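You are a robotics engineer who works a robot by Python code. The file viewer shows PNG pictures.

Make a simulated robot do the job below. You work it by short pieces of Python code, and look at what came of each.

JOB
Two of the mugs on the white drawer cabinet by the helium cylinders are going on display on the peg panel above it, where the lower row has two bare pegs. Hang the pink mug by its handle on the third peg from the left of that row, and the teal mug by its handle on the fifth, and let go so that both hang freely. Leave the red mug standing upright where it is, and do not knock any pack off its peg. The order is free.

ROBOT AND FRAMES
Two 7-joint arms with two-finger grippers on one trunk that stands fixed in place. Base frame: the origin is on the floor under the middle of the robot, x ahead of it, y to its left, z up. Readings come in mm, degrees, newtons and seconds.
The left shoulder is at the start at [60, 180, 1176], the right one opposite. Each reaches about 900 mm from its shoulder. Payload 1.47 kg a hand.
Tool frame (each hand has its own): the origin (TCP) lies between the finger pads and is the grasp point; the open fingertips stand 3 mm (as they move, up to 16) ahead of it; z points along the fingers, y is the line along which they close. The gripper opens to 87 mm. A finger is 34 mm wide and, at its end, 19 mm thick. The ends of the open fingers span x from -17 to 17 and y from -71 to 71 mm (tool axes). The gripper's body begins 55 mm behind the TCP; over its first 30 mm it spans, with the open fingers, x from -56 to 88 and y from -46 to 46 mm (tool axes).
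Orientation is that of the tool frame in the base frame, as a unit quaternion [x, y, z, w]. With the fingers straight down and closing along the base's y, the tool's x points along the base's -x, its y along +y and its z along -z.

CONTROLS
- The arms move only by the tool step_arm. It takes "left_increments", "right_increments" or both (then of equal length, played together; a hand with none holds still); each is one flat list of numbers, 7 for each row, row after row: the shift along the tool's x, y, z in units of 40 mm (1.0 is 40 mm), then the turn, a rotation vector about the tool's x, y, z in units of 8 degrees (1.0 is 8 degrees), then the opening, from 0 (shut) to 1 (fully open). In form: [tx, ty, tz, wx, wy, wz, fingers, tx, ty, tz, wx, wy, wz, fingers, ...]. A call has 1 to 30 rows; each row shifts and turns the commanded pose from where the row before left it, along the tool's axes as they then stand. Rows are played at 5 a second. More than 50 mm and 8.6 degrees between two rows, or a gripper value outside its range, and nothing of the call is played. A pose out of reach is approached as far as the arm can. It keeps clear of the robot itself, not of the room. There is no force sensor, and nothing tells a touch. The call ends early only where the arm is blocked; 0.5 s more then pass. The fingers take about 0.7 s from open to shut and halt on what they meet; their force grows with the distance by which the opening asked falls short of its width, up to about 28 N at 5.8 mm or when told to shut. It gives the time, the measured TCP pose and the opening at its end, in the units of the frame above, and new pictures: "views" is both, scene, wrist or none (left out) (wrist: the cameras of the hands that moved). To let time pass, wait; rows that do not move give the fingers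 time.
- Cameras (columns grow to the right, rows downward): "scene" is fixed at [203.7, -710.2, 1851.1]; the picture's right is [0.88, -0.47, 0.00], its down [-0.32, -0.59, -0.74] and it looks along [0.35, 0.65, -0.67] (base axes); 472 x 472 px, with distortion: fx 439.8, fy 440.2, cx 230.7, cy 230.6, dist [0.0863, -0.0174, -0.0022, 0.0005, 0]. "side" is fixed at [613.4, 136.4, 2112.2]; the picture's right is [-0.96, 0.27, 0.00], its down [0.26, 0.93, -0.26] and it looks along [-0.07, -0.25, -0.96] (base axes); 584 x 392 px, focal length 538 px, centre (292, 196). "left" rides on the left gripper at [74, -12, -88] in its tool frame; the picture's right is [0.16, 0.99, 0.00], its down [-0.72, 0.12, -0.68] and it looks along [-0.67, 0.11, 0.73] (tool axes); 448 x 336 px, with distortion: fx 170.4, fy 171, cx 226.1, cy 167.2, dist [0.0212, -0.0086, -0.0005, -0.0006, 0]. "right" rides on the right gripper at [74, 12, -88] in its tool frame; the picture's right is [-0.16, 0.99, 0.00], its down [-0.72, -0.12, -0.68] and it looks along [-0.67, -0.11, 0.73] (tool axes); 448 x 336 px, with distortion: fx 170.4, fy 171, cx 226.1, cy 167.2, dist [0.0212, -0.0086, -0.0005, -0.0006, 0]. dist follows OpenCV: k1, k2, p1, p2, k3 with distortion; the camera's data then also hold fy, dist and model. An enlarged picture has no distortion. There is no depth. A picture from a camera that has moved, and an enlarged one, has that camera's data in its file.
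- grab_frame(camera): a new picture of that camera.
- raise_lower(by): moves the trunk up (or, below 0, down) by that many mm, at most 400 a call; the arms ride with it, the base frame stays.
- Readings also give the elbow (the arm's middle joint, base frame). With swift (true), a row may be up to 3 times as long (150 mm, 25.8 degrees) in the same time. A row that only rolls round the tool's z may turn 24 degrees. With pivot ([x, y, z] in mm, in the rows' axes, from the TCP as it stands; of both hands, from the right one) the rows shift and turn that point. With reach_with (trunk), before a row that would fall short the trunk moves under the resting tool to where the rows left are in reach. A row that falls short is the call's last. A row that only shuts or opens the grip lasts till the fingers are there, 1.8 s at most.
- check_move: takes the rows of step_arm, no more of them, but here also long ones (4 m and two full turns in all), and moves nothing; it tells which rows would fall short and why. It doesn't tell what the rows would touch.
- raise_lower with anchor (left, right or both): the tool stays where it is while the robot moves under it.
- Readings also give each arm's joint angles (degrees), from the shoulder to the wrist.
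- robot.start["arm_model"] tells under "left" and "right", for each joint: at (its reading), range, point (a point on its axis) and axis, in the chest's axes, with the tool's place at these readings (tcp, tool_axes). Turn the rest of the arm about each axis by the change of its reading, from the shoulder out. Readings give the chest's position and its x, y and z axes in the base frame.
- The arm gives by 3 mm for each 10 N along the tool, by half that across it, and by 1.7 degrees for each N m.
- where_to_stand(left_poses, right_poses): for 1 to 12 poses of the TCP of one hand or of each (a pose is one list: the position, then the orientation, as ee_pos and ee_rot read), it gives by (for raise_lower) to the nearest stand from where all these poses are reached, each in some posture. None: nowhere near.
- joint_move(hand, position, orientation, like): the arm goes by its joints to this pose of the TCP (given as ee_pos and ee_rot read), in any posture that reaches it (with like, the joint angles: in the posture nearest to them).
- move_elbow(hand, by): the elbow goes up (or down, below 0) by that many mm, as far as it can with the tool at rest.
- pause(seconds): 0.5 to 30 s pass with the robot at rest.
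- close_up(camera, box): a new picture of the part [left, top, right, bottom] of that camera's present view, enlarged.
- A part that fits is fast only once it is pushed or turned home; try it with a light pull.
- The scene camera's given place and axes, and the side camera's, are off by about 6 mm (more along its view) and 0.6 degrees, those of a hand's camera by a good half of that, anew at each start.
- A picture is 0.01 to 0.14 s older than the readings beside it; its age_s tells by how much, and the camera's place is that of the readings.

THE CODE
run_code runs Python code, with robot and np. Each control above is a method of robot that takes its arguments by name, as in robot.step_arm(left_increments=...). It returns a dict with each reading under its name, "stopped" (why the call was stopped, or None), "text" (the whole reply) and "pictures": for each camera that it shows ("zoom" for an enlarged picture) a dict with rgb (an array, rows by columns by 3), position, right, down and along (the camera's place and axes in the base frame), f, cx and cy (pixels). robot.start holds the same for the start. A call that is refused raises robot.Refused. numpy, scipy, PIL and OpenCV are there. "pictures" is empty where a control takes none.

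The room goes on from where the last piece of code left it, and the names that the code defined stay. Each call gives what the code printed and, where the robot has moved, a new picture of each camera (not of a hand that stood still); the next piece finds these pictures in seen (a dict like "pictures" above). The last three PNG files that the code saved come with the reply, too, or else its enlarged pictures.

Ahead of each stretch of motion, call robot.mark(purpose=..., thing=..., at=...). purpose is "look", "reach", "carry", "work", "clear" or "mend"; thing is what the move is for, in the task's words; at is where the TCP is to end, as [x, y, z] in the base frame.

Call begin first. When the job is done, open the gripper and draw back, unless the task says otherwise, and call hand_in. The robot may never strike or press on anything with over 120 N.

Request:
begin()

```text
The code runs in /workdir/runs/start0.
clock: 0.0
left_ee_pos: [441.0, 152.2, 1401.8]
left_ee_rot: [0.0, 1.0, 0.0, -0.001]
left_opening: 86.9
left_joint angles: [-19.2, 6.5, 5.4, 85.3, -18.9, 96.5, 23.9]
left_elbow: [131.7, 273.8, 1519.5]
right_ee_pos: [349.7, -179.1, 1502.3]
right_ee_rot: [0.0, 1.0, -0.001, 0.0]
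right_opening: 86.9
right_joint angles: [-26.0, -1.8, 5.4, 76.7, -18.6, 114.6, 25.1]
right_elbow: [82.5, -290.8, 1525.6]
trunk travel left (down, up): [-175.0, 55.0]
chest position: [31.5, -0.1, 1175.9]
chest axes: [[1.0, -0.0004, 0.0], [0.0004, 1.0, 0.0], [0.0, 0.0, 1.0]]
at 0 s; pictures: scene, right, left, side
```

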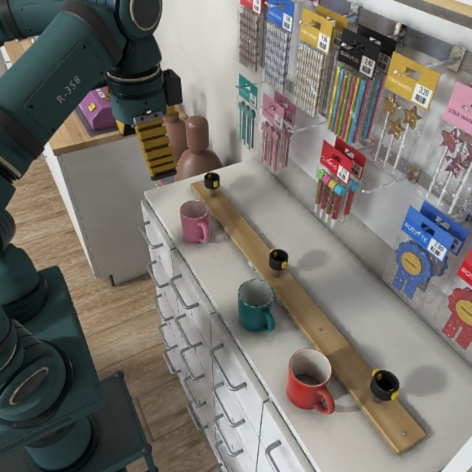

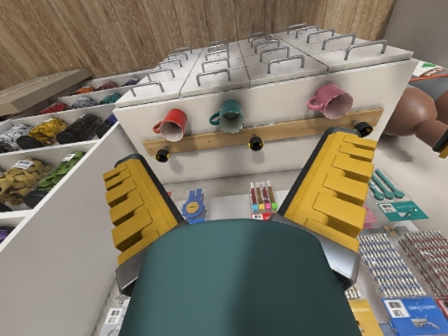

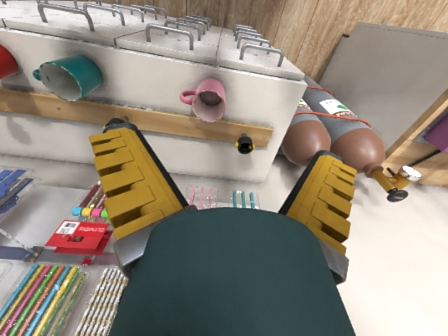

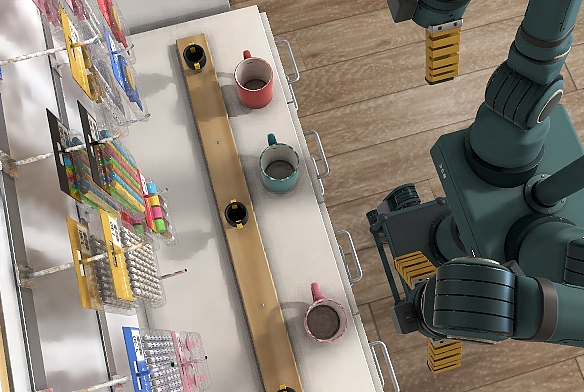

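```python
import numpy as np, cv2
from PIL import Image
print(robot.start.keys())
for k,v in robot.start.items():
    if k not in ('pictures','text'): print(k, v)
for c,p in robot.start['pictures'].items():
    print(c, {k:(v if k!='rgb' else v.shape) for k,v in p.items()})
def save(p,name,scale=1):
    im=Image.fromarray(p['rgb'].astype(np.uint8))
    if scale!=1: im=im.resize((int(im.width*scale),int(im.height*scale)),Image.LANCZOS)
    im.save(name)
z1=robot.close_up(camera='scene',box=[230,60,472,302])
print(z1['text'])
print({k:(v if k!='rgb' else v.shape) for k,v in z1['pictures']['zoom'].items()})
z2=robot.close_up(camera='side',box=[0,60,260,392])
print(z2['text'])
```

```text
dict_keys(['stopped', 'text', 'clock', 'left_ee_pos', 'left_ee_rot', 'left_opening', 'left_joint angles', 'left_elbow', 'right_ee_pos', 'right_ee_rot', 'right_opening', 'right_joint angles', 'right_elbow', 'trunk travel left (down, up)', 'chest position', 'chest axes', 'pictures', 'arm_model'])
stopped None
clock 0.0
left_ee_pos [441.0, 152.2, 1401.8]
left_ee_rot [0.0, 1.0, 0.0, -0.001]
left_opening 86.9
left_joint angles [-19.2, 6.5, 5.4, 85.3, -18.9, 96.5, 23.9]
left_elbow [131.7, 273.8, 1519.5]
right_ee_pos [349.7, -179.1, 1502.3]
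right_ee_rot [0.0, 1.0, -0.001, 0.0]
right_opening 86.9
right_joint angles [-26.0, -1.8, 5.4, 76.7, -18.6, 114.6, 25.1]
right_elbow [82.5, -290.8, 1525.6]
trunk travel left (down, up) [-175.0, 55.0]
chest position [31.5, -0.1, 1175.9]
chest axes [[1.0, -0.0004, 0.0], [0.0004, 1.0, 0.0], [0.0, 0.0, 1.0]]
arm_model {'left': {'at': [-19.25, 6.51, 5.44, 85.31, -18.89, 96.53, 23.89], 'range': [[-129.0, 129.0], [-84.0, 118.0], [-147.0, 147.0], [2.0, 147.0], [-164.0, 164.0], [-115.0, 115.0], [-172.0, 172.0]], 'point': [[30.0, 122.9, -155.6], [30.0, 179.7, 0.0], [41.7, 213.1, 103.3], [102.8, 274.8, 345.8], [201.7, 244.3, 393.3], [409.2, 152.3, 419.3], [409.2, 152.3, 349.3]], 'axis': [[0.0, 0.3429, 0.9394], [0.3297, 0.8869, -0.3237], [-0.107, -0.3056, -0.9461], [0.4172, 0.85, -0.3217], [-0.9083, 0.4027, -0.1138], [0.4053, 0.9142, -0.0001], [0.0, 0.0001, 1.0]], 'slides': [False, False, False, False, False, False, False], 'tcp': [409.2, 152.3, 226.9], 'tool_axes': [[-1.0, 0.0004, 0.0], [0.0004, 1.0, 0.0], [0.0, -0.0001, -1.0]]}, 'right': {'at': [-26.03, -1.79, 5.42, 76.75, -18.59, 114.62, 25.07], 'range': [[-129.0, 129.0], [-84.0, 118.0], [-147.0, 147.0], [2.0, 147.0], [-164.0, 164.0], [-115.0, 115.0], [-172.0, 172.0]], 'point': [[30.0, -122.9, -155.6], [30.0, -179.7, 0.0], [26.9, -218.5, 102.0], [51.8, -291.2, 347.9], [132.0, -266.9, 425.0], [320.2, -178.9, 520.2], [320.2, -178.9, 450.2]], 'axis': [[0.0, 0.3429, -0.9394], [-0.4388, 0.8441, 0.3081], [-0.028, -0.3556, 0.9342], [-0.5216, 0.8024, 0.2898], [0.8236, 0.3849, 0.4166], [-0.4234, 0.9059, 0.0], [0.0, 0.0, -1.0]], 'slides': [False, False, False, False, False, False, False], 'tcp': [320.2, -178.9, 327.8], 'tool_axes': [[-1.0, 0.0004, 0.0], [0.0004, 1.0, 0.0], [0.0, 0.0, -1.0]]}}
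scene {'position': array([ 203.7, -710.2, 1851.1]), 'right': array([ 0.8822, -0.471 ,  0.    ]), 'down': array([-0.3172, -0.5942, -0.7391]), 'along': array([ 0.3481,  0.652 , -0.6736]), 'f': 439.8, 'cx': 230.7, 'cy': 230.6, 'fy': 440.2, 'dist': array([ 0.0863, -0.0174, -0.0022,  0.0005,  0.    ]), 'model': 'radial', 'age_s': 0.041, 'rgb': (472, 472, 3)}
right {'position': array([ 273.7, -167.3, 1591.6]), 'right': array([ 1.599e-01,  9.871e-01, -5.000e-04]), 'down': array([ 0.7234, -0.1168,  0.6804]), 'along': array([ 0.6716, -0.1091, -0.7328]), 'f': 170.4, 'cx': 226.1, 'cy': 167.2, 'fy': 171.0, 'dist': array([ 0.0212, -0.0086, -0.0005, -0.0006,  0.    ]), 'model': 'radial', 'age_s': 0.039, 'rgb': (336, 448, 3)}
left {'position': array([ 363.5,  141.3, 1491.4]), 'right': array([-1.565e-01,  9.877e-01, -6.000e-04]), 'down': array([0.7238, 0.1151, 0.6803]), 'along': array([ 0.672 ,  0.106 , -0.7329]), 'f': 170.4, 'cx': 226.1, 'cy': 167.2, 'fy': 171.0, 'dist': array([ 0.0212, -0.0086, -0.0005, -0.0006,  0.    ]), 'model': 'radial', 'age_s': 0.02, 'rgb': (336, 448, 3)}
side {'position': array([ 613.4,  136.4, 2112.2]), 'right': array([-0.9618,  0.2739,  0.    ]), 'down': array([ 0.2642,  0.9278, -0.2634]), 'along': array([-0.0722, -0.2534, -0.9647]), 'f': 537.5, 'cx': 292.0, 'cy': 196.0, 'age_s': 0.048, 'rgb': (392, 584, 3)}
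1.97 times; it has an f, cx and cy of its own
{'position': array([ 203.7, -710.2, 1851.1]), 'right': array([ 0.8822, -0.471 ,  0.    ]), 'down': array([-0.3172, -0.5942, -0.7391]), 'along': array([ 0.3481,  0.652 , -0.6736]), 'f': 867.9, 'cx': 4.4, 'cy': 331.4, 'age_s': 0.041, 'rgb': (472, 472, 3)}
1.18 times; it has an f, cx and cy of its own
at 0 s; pictures: 002_zoom.png, 003_zoom.png
```

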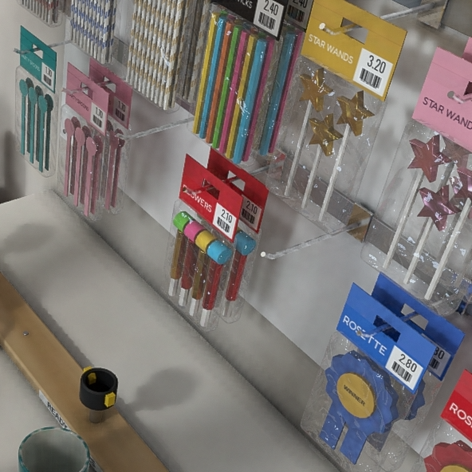

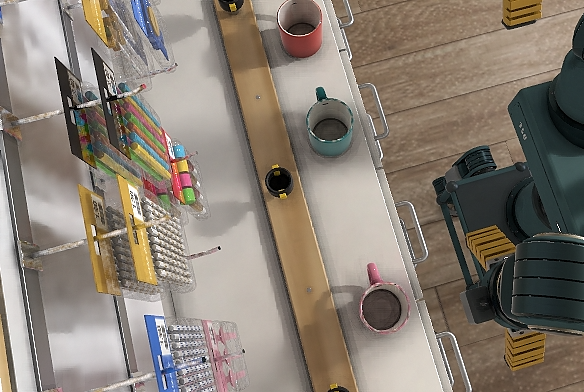

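```python
Z={}
def cu(name,cam,box,scale=2):
    z=robot.close_up(camera=cam,box=box)
    p=z['pictures']['zoom']; Z[name]=p
    save(p,name+'.png',scale)
    print(name,z['text'],p['f'],p['cx'],p['cy'],p['rgb'].shape)
    return p
cu('s_p3','scene',[265,90,345,170])
cu('s_p5','scene',[350,135,430,215])
cu('d_p3','side',[100,235,210,309])
```

```text
s_p3 5.94 times; it has an f, cx and cy of its own 2613.2 -201.8 827.0 (472, 472, 3)
s_p5 5.96 times; it has an f, cx and cy of its own 2621.2 -699.4 562.2 (472, 472, 3)
d_p3 5.30 times; it has an f, cx and cy of its own 2847.3 1017.7 -206.6 (392, 584, 3)
at 0 s; pictures: s_p3.png, s_p5.png, d_p3.png
```

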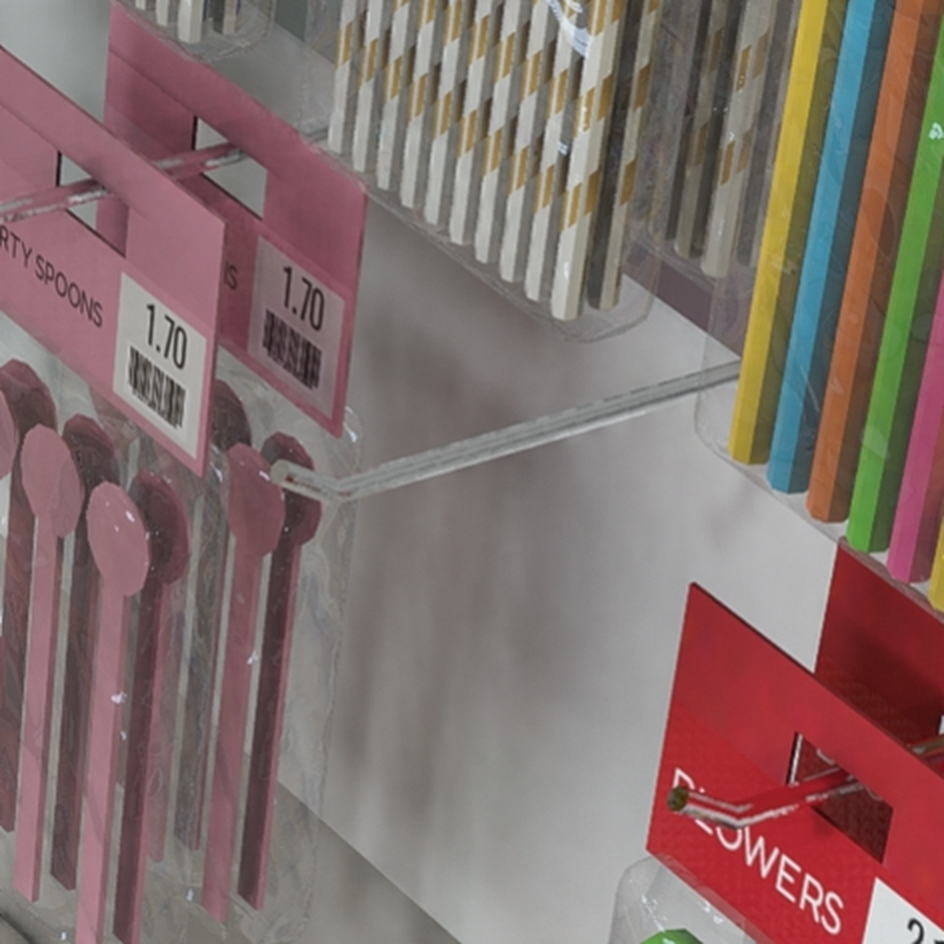

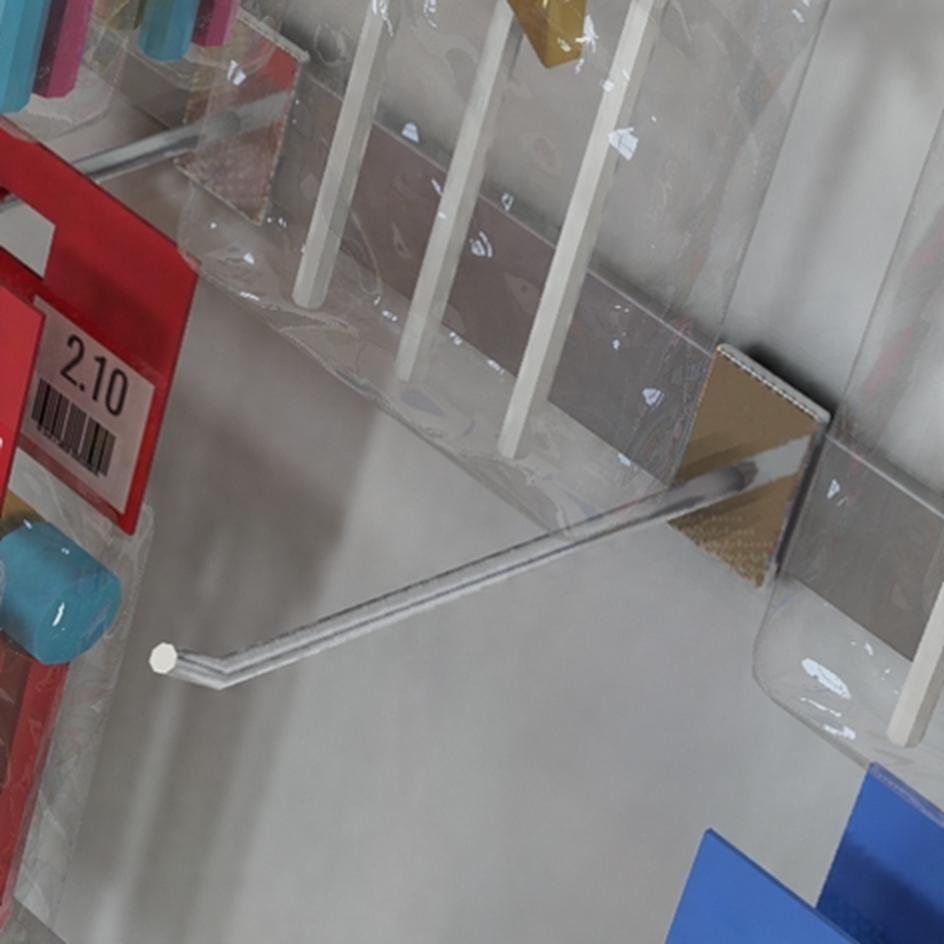

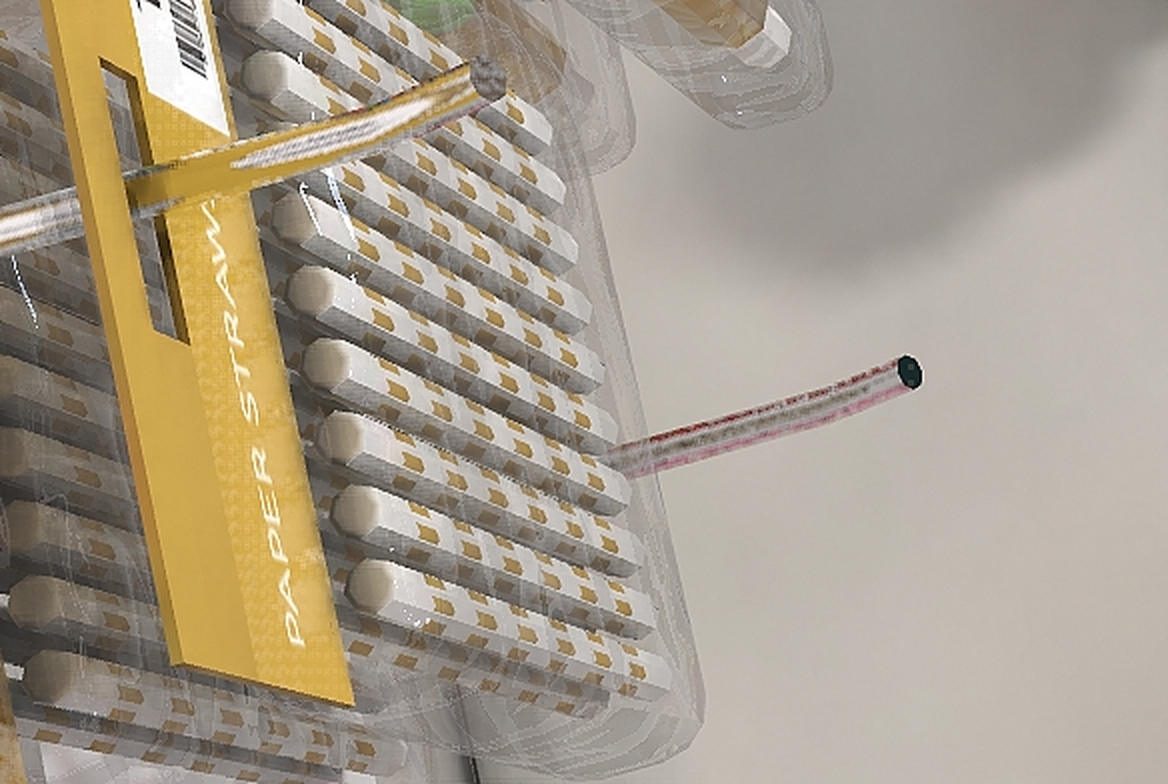

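```python
def ray(p,u,v,scale=1):
    # pixel coords in an image scaled by 'scale' (pixel centres convention)
    u=(u+0.5)/scale-0.5; v=(v+0.5)/scale-0.5
    fx=p['f']; fy=p.get('fy',fx)
    if 'dist' in p and p['dist'] is not None:
        K=np.array([[fx,0,p['cx']],[0,fy,p['cy']],[0,0,1]])
        xy=cv2.undistortPoints(np.array([[[u,v]]],float),K,np.array(p['dist'],float))[0,0]
    else:
        xy=np.array([(u-p['cx'])/fx,(v-p['cy'])/fy])
    d=xy[0]*np.array(p['right'])+xy[1]*np.array(p['down'])+np.array(p['along'])
    return np.array(p['position'],float), d/np.linalg.norm(d)
def tri(*rays):
    A=np.zeros((3,3)); b=np.zeros(3)
    for o,d in rays:
        M=np.eye(3)-np.outer(d,d); A+=M; b+=M@o
    X=np.linalg.solve(A,b)
    err=[np.linalg.norm((X-o)-d*((X-o)@d)) for o,d in rays]
    return X,np.round(err,1)
def proj(p,X,scale=1):
    X=np.atleast_2d(np.array(X,float))-np.array(p['position'])
    c=np.stack([X@p['right'],X@p['down'],X@p['along']],1)
    fx=p['f']; fy=p.get('fy',fx)
    x=c[:,0]/c[:,2]; y=c[:,1]/c[:,2]
    if 'dist' in p and p['dist'] is not None:
        k1,k2,p1,p2,k3=p['dist']; r2=x*x+y*y
        rad=1+k1*r2+k2*r2**2+k3*r2**3
        x,y=x*rad+2*p1*x*y+p2*(r2+2*x*x), y*rad+p1*(r2+2*y*y)+2*p2*x*y
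    uv=np.stack([fx*x+p['cx'],fy*y+p['cy']],1)
    return (uv+0.5)*scale-0.5
def onz(r,z):
    o,d=r; return o+d*(z-o[2])/d[2]
np.set_printoptions(precision=1,suppress=True)
tip3,e=tri(ray(Z['s_p3'],283,472,2),ray(Z['d_p3'],909,372,2)); print(tip3,e)
cu('s_pink','scene',[155,180,235,260])
cu('d_pink','side',[275,275,375,350])
cu('s_teal','scene',[216,265,296,345])
```

```text
[ 729.9    0.6 1354.3] [0.6 0.6]
s_pink 5.91 times; it has an f, cx and cy of its own 2600.0 446.4 298.3 (472, 472, 3)
d_pink 5.23 times; it has an f, cx and cy of its own 2809.3 119.5 -412.9 (392, 584, 3)
s_teal 5.91 times; it has an f, cx and cy of its own 2600.0 86.6 -202.0 (472, 472, 3)
at 0 s; pictures: s_pink.png, d_pink.png, s_teal.png
```

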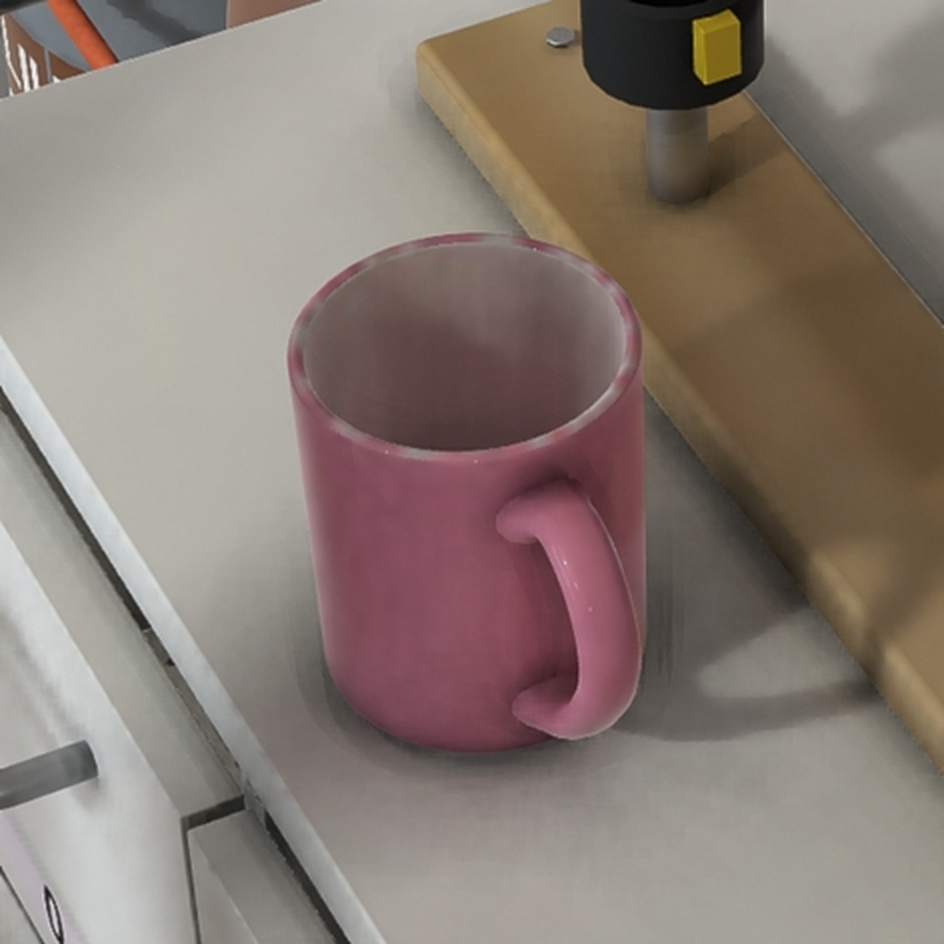

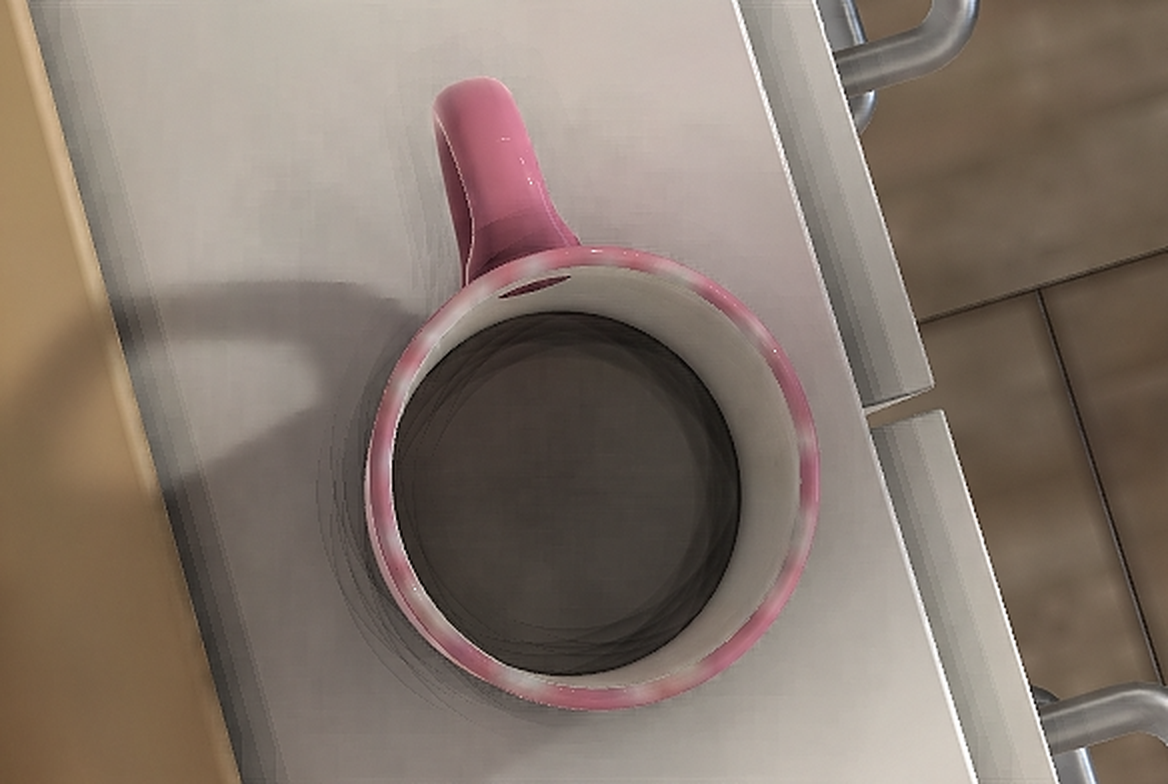

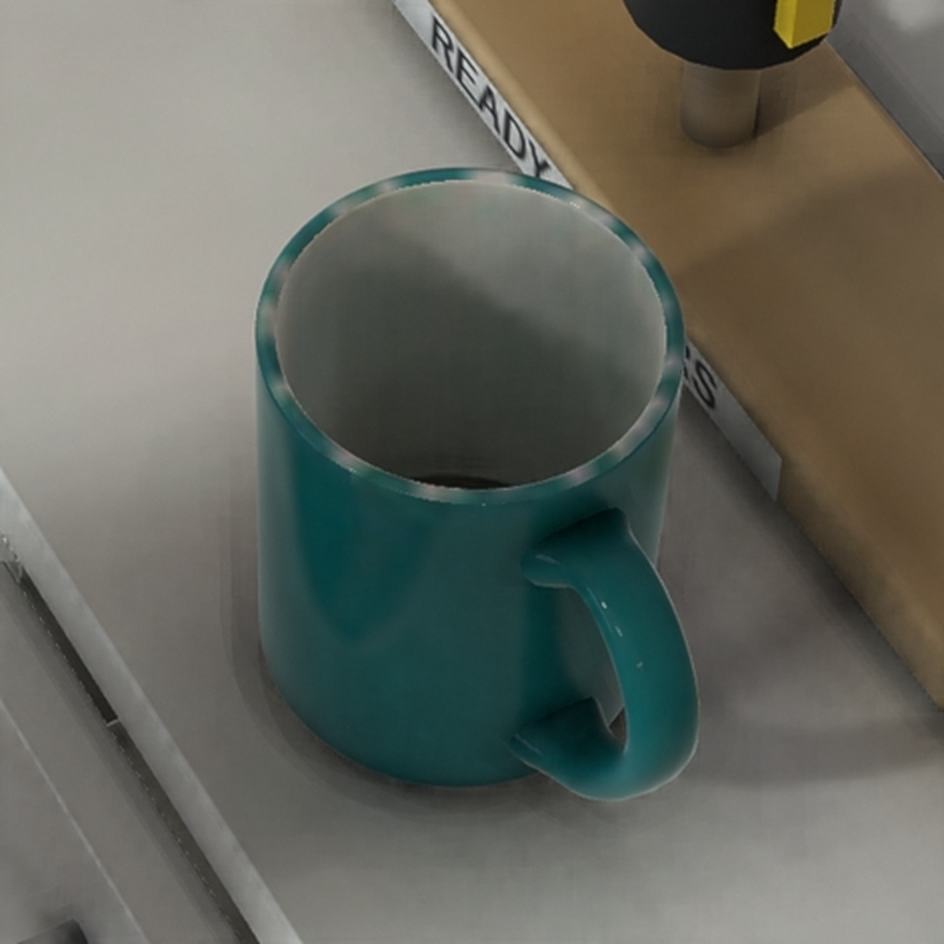

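```python
cu('d_teal','side',[230,127,330,202])
cu('d_p5','side',[95,60,215,140])
cu('s_red','scene',[270,340,350,420])
```

```text
d_teal 5.23 times; it has an f, cx and cy of its own 2809.3 354.7 360.6 (392, 584, 3)
d_p5 4.87 times; it has an f, cx and cy of its own 2615.8 958.7 663.2 (392, 584, 3)
s_red 5.95 times; it has an f, cx and cy of its own 2615.9 -230.4 -641.7 (472, 472, 3)
at 0 s; pictures: d_teal.png, d_p5.png, s_red.png
```

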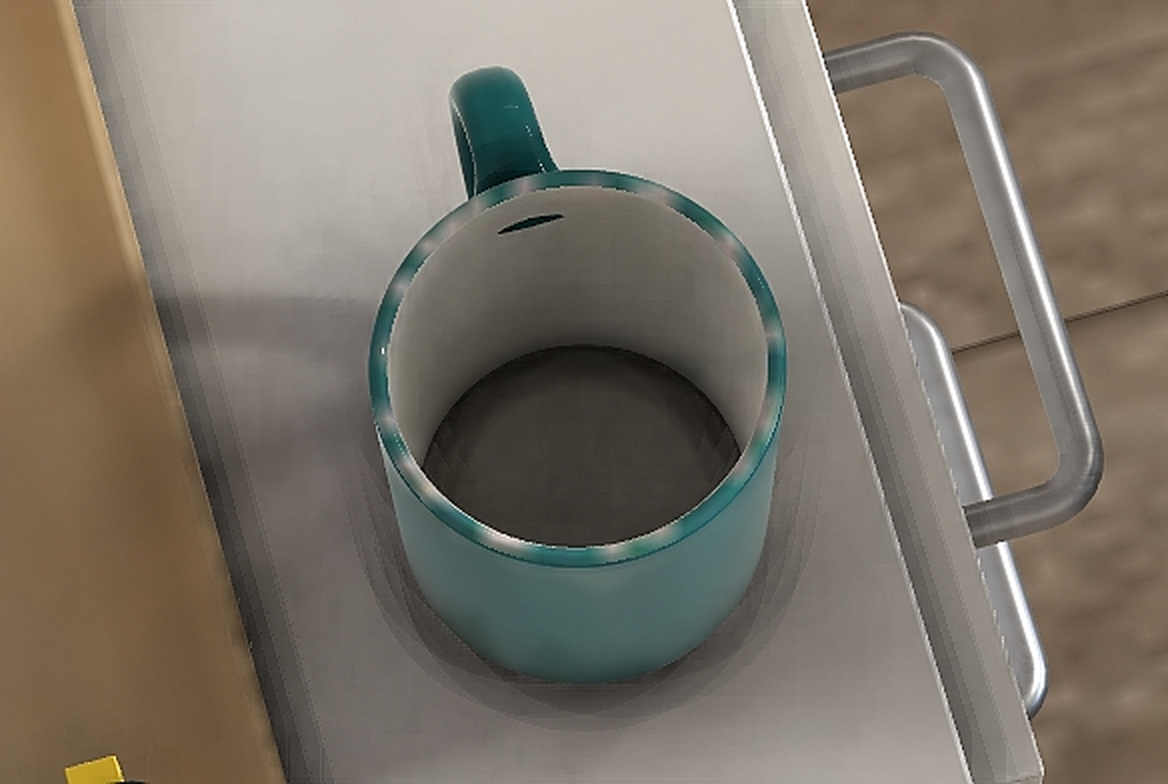

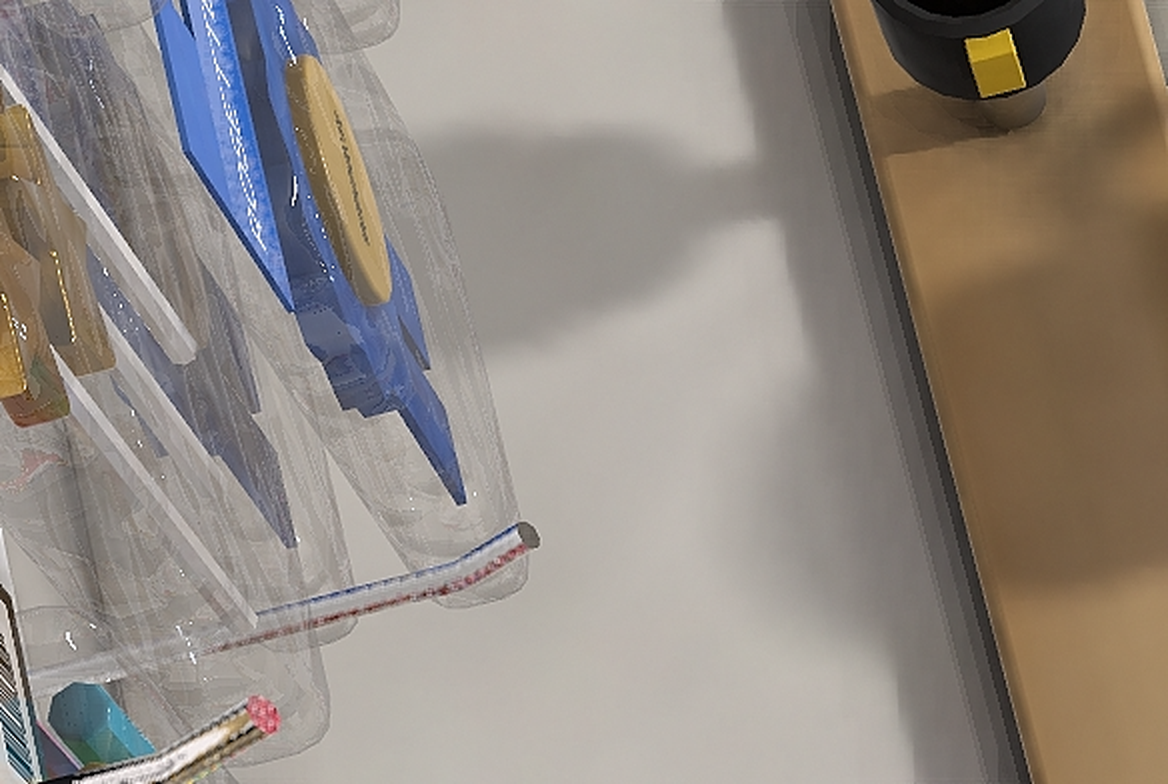

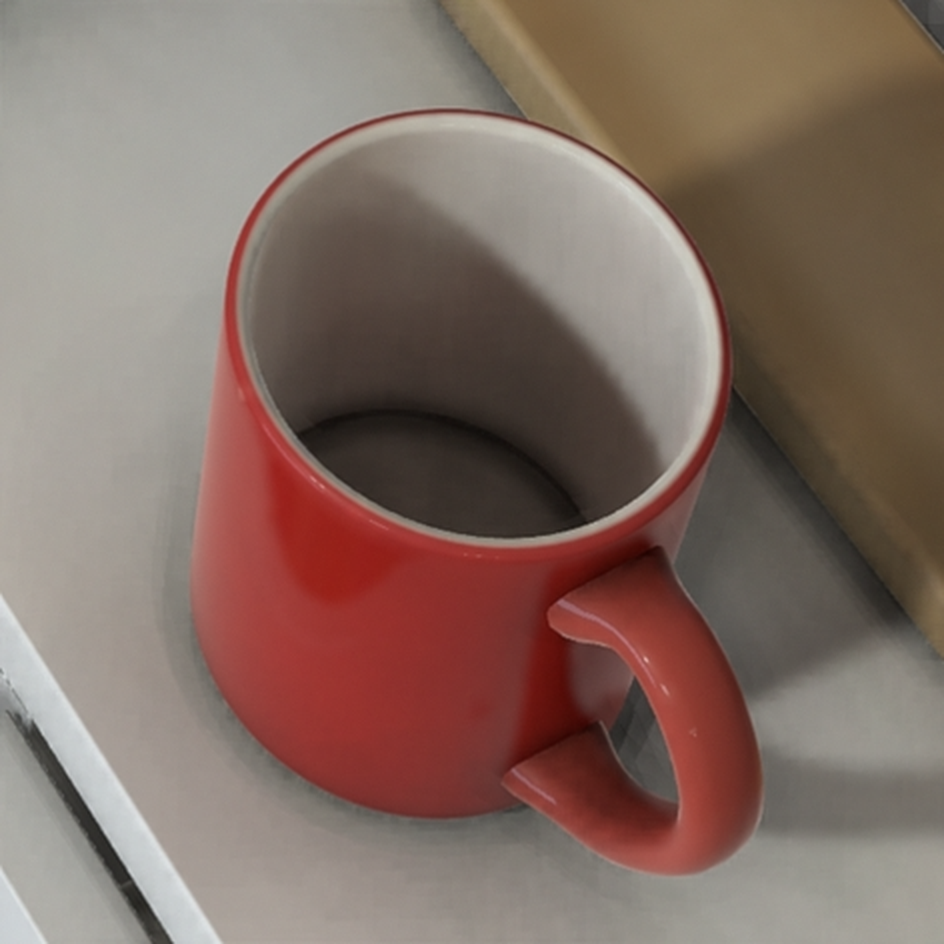

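```python
tip5,e=tri(ray(Z['s_p5'],163,658,2),ray(Z['d_p5'],527,535,2)); print(tip5,e)
cu('l_pink','left',[165,70,245,130])
cu('l_teal','left',[20,40,112,109])
cu('r_teal','right',[190,88,270,148])
```

```text
[ 730.3 -246.5 1351.7] [1.3 1.3]
l_pink 5.61 times; it has an f, cx and cy of its own 956.6 341.7 539.9 (333, 448, 3)
l_teal 4.88 times; it has an f, cx and cy of its own 831.5 995.5 611.1 (333, 448, 3)
r_teal 5.60 times; it has an f, cx and cy of its own 953.9 202.1 439.5 (333, 448, 3)
at 0 s; pictures: l_pink.png, l_teal.png, r_teal.png
```

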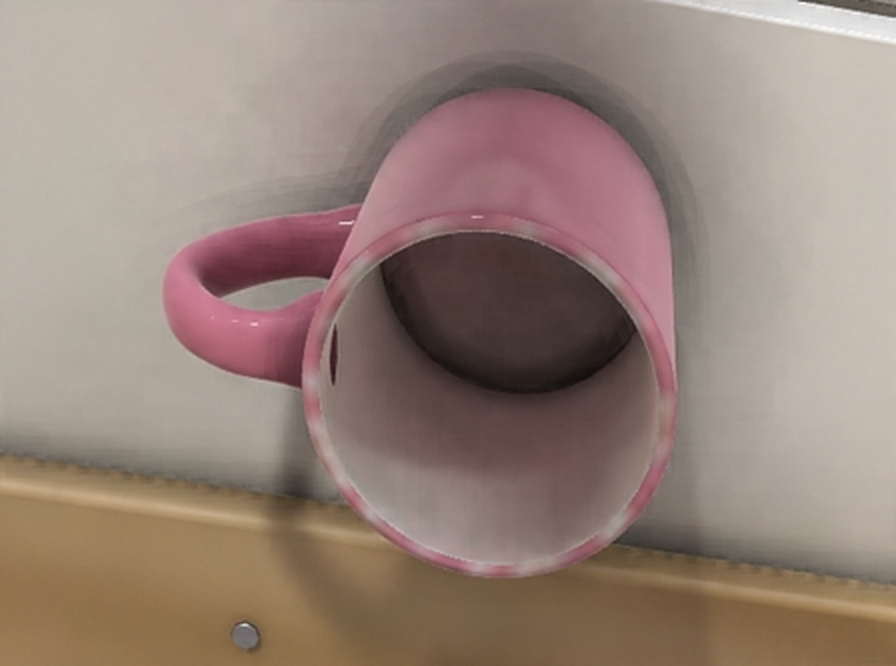

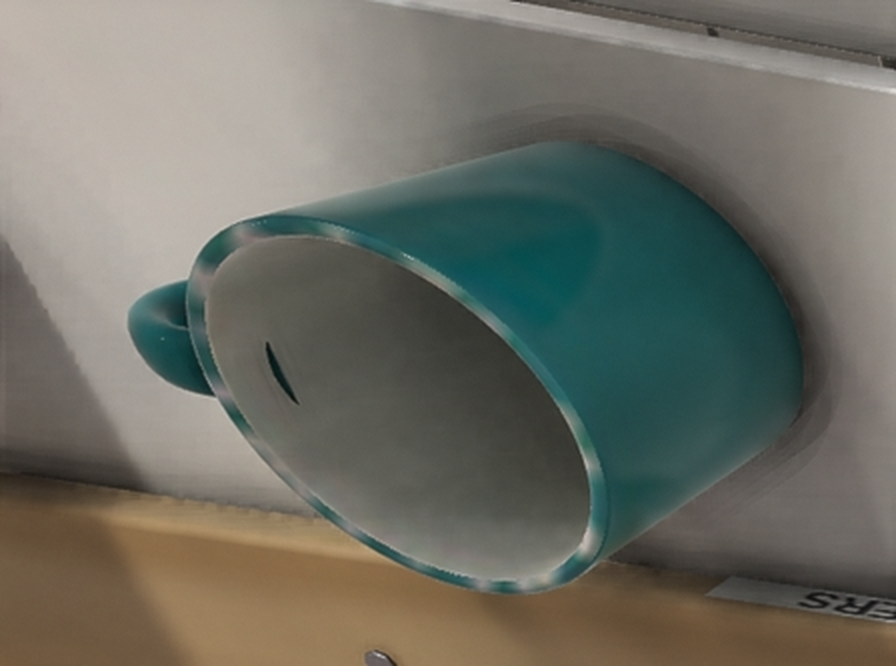

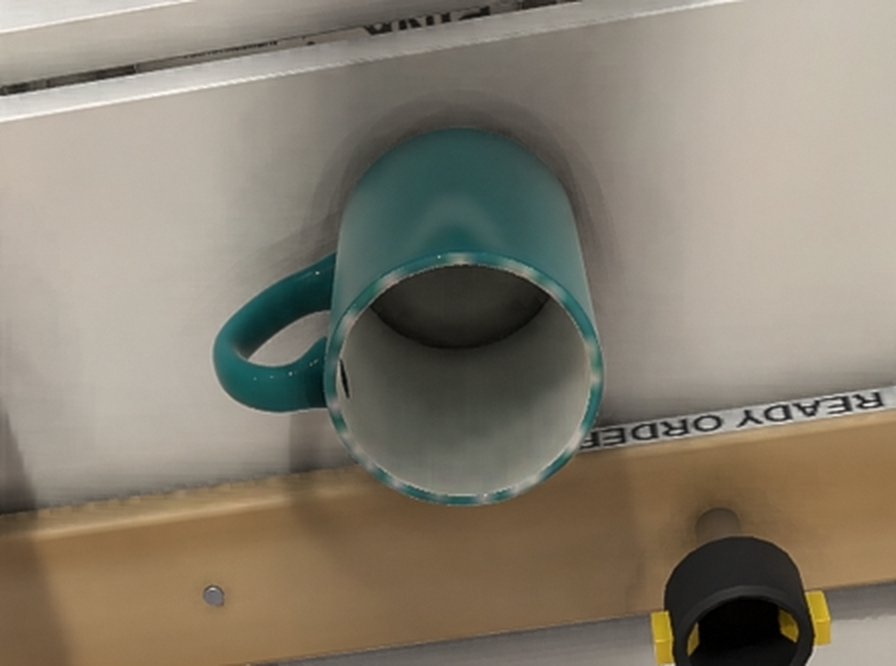

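```python
from scipy.optimize import least_squares
def fitrim(obs,x0):
    def res(q):
        r=[]
        for n,pts in obs.items():
            for u,v in pts:
                X=onz(ray(Z[n],u,v,2),q[2]); r.append(np.hypot(X[0]-q[0],X[1]-q[1])-q[3])
        return np.array(r)
    s=least_squares(res,x0); return s.x,s.fun
pink_in={'s_pink':[(304,358),(470,243),(624,338),(460,450)],'d_pink':[(391,478),(801,470),(598,265),(597,687)],'l_pink':[(320,380),(659,400),(478,231),(500,564)]}
pink_out={'s_pink':[(288,360),(470,233),(642,340)],'d_pink':[(371,480),(819,470),(598,247),(595,709)],'l_pink':[(303,380),(677,400),(500,577)]}
teal_in={'s_teal':[(277,330),(470,181),(667,335),(470,489)],'d_teal':[(388,365),(768,360),(578,186),(578,548)],'r_teal':[(339,385),(590,375),(465,265),(465,494)],'l_teal':[(205,300),(590,500),(290,237),(505,579)]}
teal_out={'s_teal':[(256,330),(470,168),(685,335)],'d_teal':[(369,365),(787,360),(578,169)],'r_teal':[(325,385),(604,375),(465,506)],'l_teal':[(187,295),(510,594)]}
for nm,o,x0 in (('pink in',pink_in,[500,100,1200,35]),('pink out',pink_out,[500,100,1200,35]),('teal in',teal_in,[500,-150,1200,35]),('teal out',teal_out,[500,-150,1200,35])):
    q,f=fitrim(o,x0); print(nm,q,f)
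    for n in o:
        if len(o[n])>=3:
            P=np.array([onz(ray(Z[n],u,v,2),q[2]) for u,v in o[n]])
            s=least_squares(lambda c:np.hypot(P[:,0]-c[0],P[:,1]-c[1])-c[2],[q[0],q[1],q[3]])
            print('   ',n,s.x)
# screws on the plank
print(tri(ray(Z['l_pink'],245,635,2),ray(robot.start['pictures']['side'],262,305)))
print(tri(ray(Z['l_teal'],379,658,2),ray(Z['r_teal'],213,595,2),ray(robot.start['pictures']['side'],218,142),ray(robot.start['pictures']['scene'],321,326)))
```

```text
pink in [ 539.1  122.3 1112.    35.8] [-1.   2.6  0.6 -1.9  5.8 -5.3  5.7 -5.  -6.1  5.7  5.  -5.9]
    s_pink [540.7 124.1  35.9]
    d_pink [543.  115.5  35.7]
    l_pink [532.7 127.9  34.6]
pink out [ 540.1  122.3 1111.6   38.9] [ 0.4  3.3  0.5  5.1 -4.2  5.9 -4.9 -5.8  6.5 -6.7]
    s_pink [541.2 124.8  39.4]
    d_pink [543.3 115.7  39. ]
    l_pink [532.7 128.   38. ]
teal in [ 540.5 -193.8 1104.    36.4] [-1.3  4.5  0.9 -4.2  4.9 -3.8  7.8 -7.7 -0.9 -0.4  3.6 -5.8 -4.8  6.7
  3.2 -2.8]
    s_teal [ 543.6 -190.6   36.3]
    d_teal [ 542.8 -202.5   36.1]
    r_teal [ 535.9 -193.    35.3]
    l_teal [ 535.7 -184.6   35.3]
teal out [ 541.5 -194.9 1106.6   38.9] [ 1.3  3.4 -0.1  4.3 -2.1  6.8 -0.2  2.  -6.9 -5.6 -2.8]
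    s_teal [ 542.3 -192.    39.5]
    d_teal [ 543.  -201.7   39.5]
    r_teal [ 534.7 -192.9   39. ]
(array([ 652.2,   55.8, 1013.4]), array([6.4, 6.4]))
(array([ 648.7, -296.2, 1029.8]), array([ 9. ,  5.2, 10.6,  9.2]))
at 0 s; pictures: none, as the robot has not moved
```

```python
cu('s_grip','scene',[80,40,230,190])
cu('d_gripR','side',[370,0,510,94])
cu('d_gripL','side',[360,235,570,376])
```

```text
s_grip 3.18 times; it has an f, cx and cy of its own 1398.1 474.2 596.9 (472, 472, 3)
d_gripR 4.17 times; it has an f, cx and cy of its own 2241.5 -325.2 817.4 (392, 584, 3)
d_gripL 2.78 times; it has an f, cx and cy of its own 1494.3 -189.0 -108.4 (392, 584, 3)
at 0 s; pictures: s_grip.png, d_gripR.png, d_gripL.png
```

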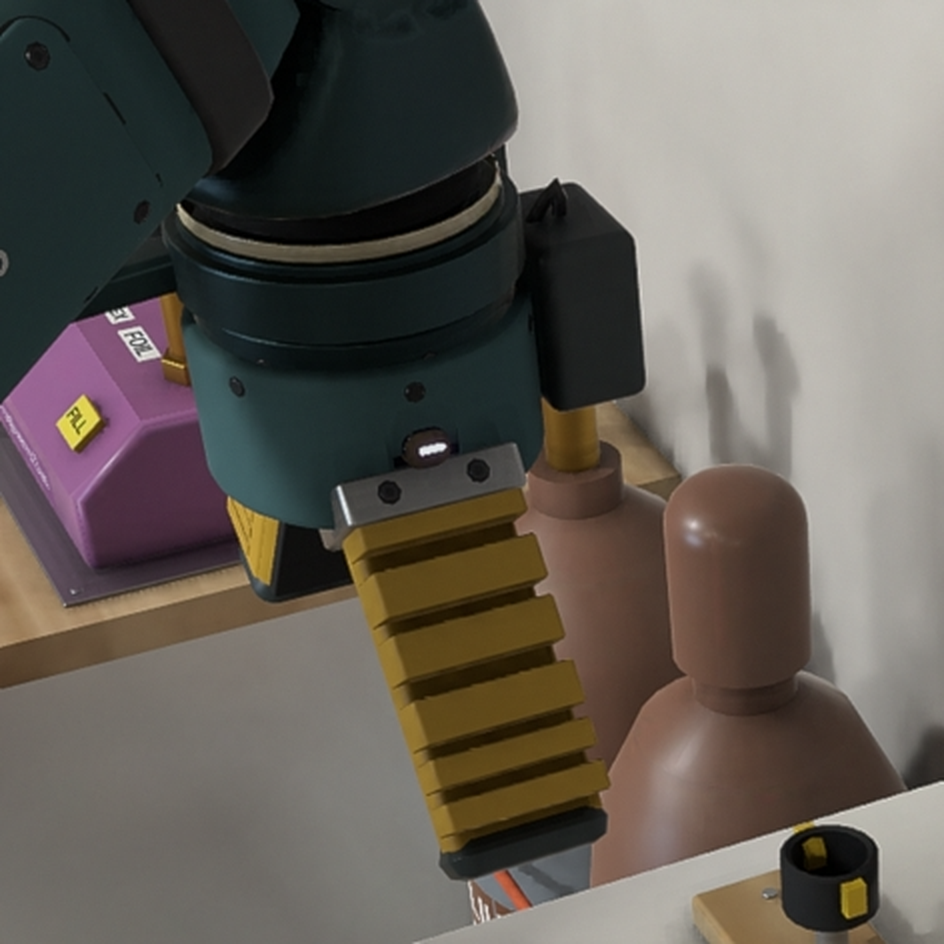

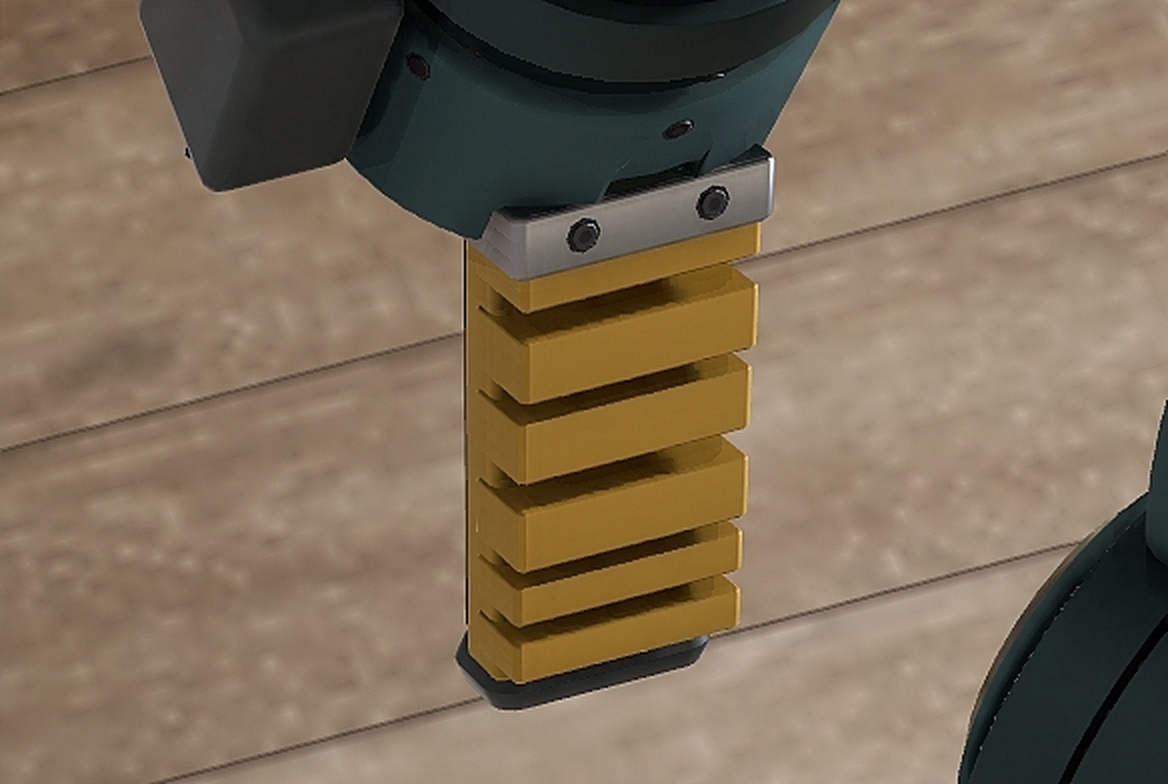

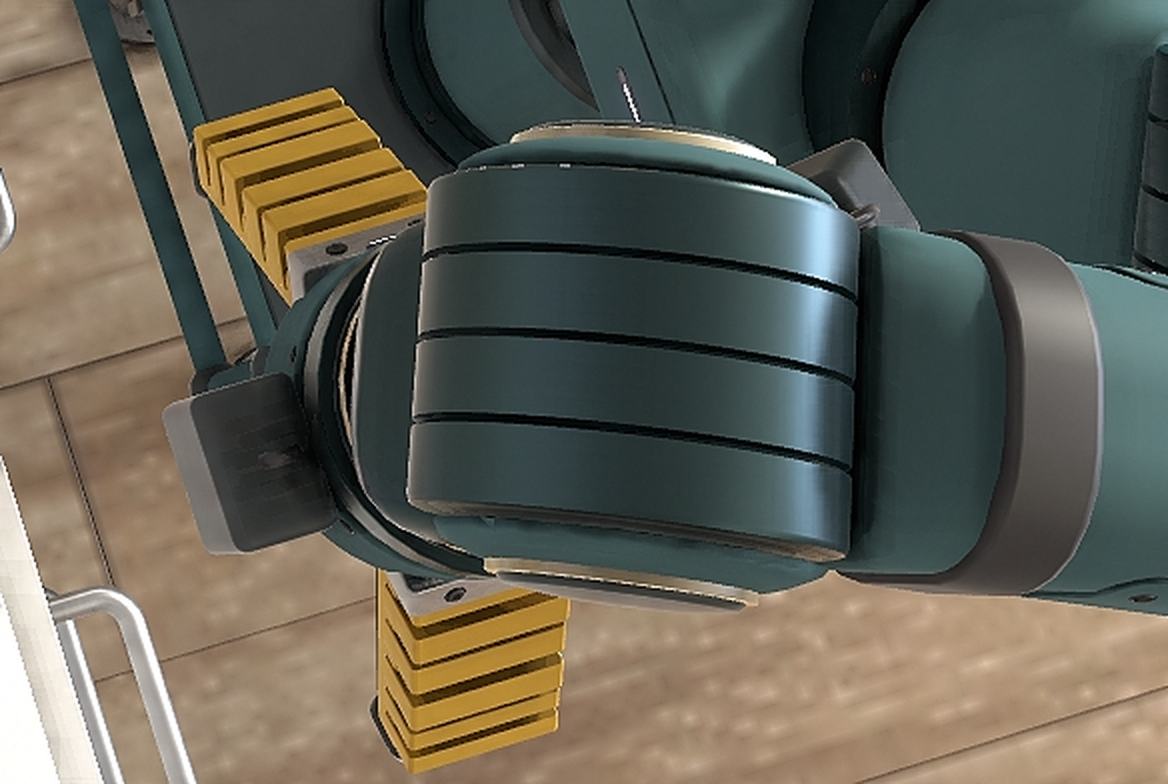

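```python
cu('l_a','left',[200,60,320,170])
cu('s_a','scene',[135,150,245,260])
cu('r_a','right',[300,40,420,150])
```

```text
l_a 3.06 times; it has an f, cx and cy of its own 521.5 120.8 324.1 (333, 448, 3)
s_a 4.31 times; it has an f, cx and cy of its own 1894.1 410.4 345.3 (472, 472, 3)
r_a 3.07 times; it has an f, cx and cy of its own 522.3 -182.9 384.3 (333, 448, 3)
at 0 s; pictures: l_a.png, s_a.png, r_a.png
```

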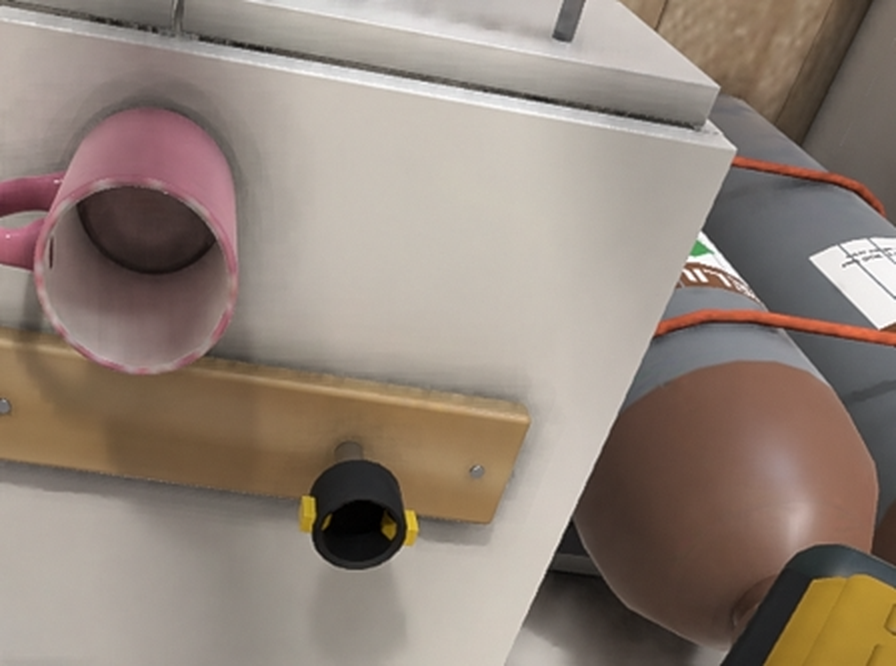

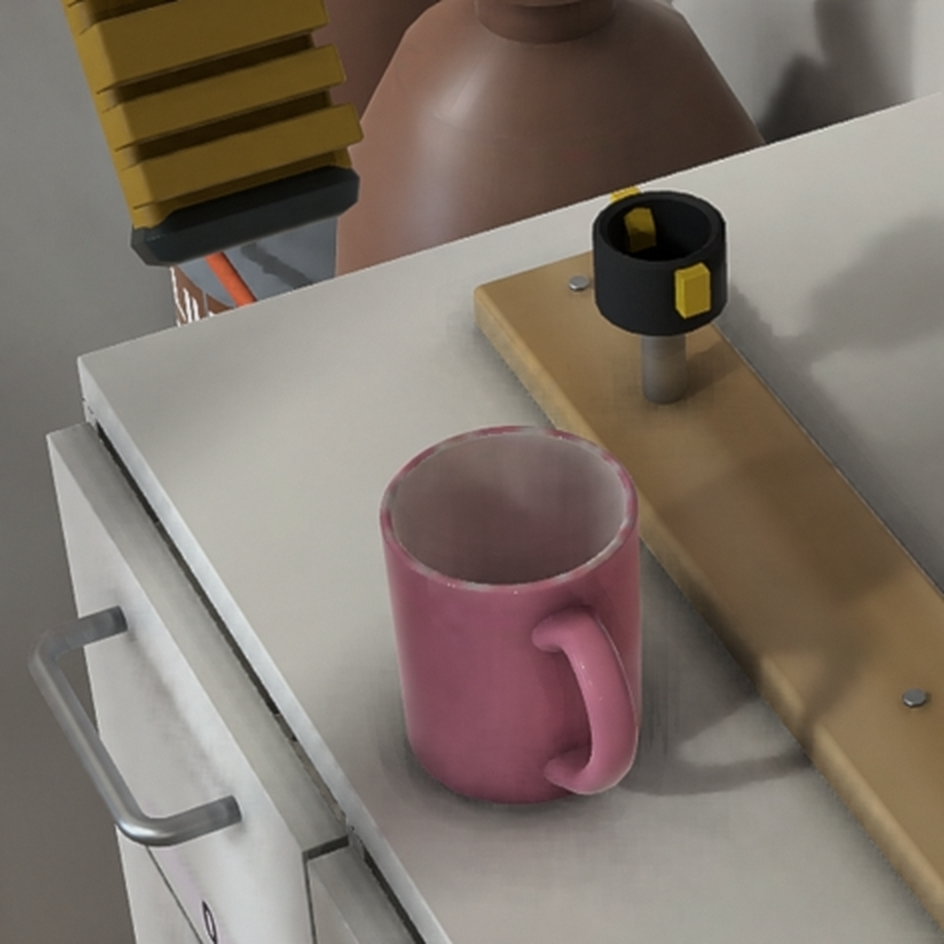

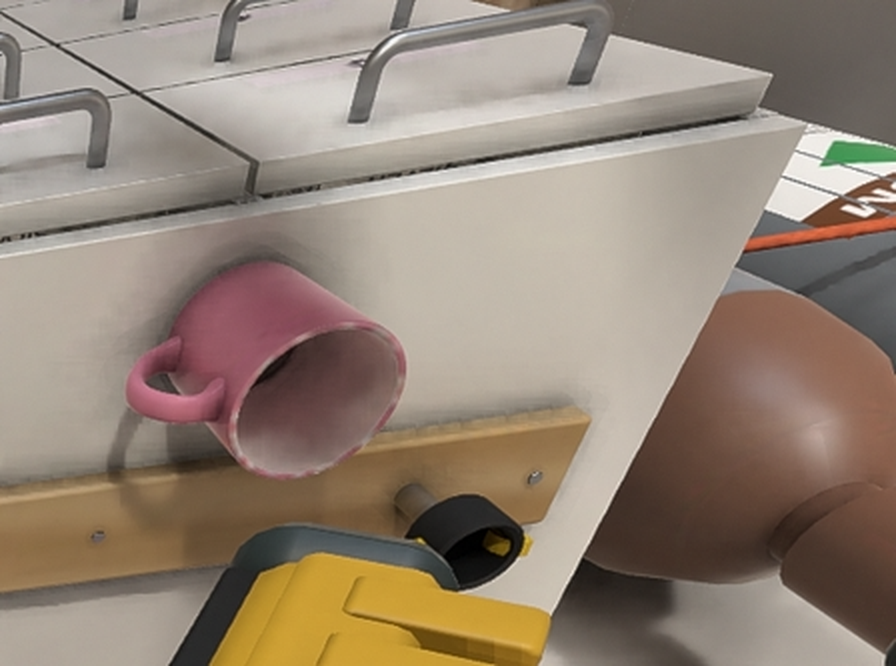

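```python
cu('s_b','scene',[240,235,345,340])
cu('d_b','side',[180,125,340,232])
cu('r_b','right',[130,95,270,175])
```

```text
s_b 4.52 times; it has an f, cx and cy of its own 1987.7 -41.8 -20.1 (472, 472, 3)
d_b 3.65 times; it has an f, cx and cy of its own 1961.9 408.8 259.9 (392, 584, 3)
r_b 3.22 times; it has an f, cx and cy of its own 548.1 306.9 268.9 (333, 448, 3)
at 0 s; pictures: s_b.png, d_b.png, r_b.png
```

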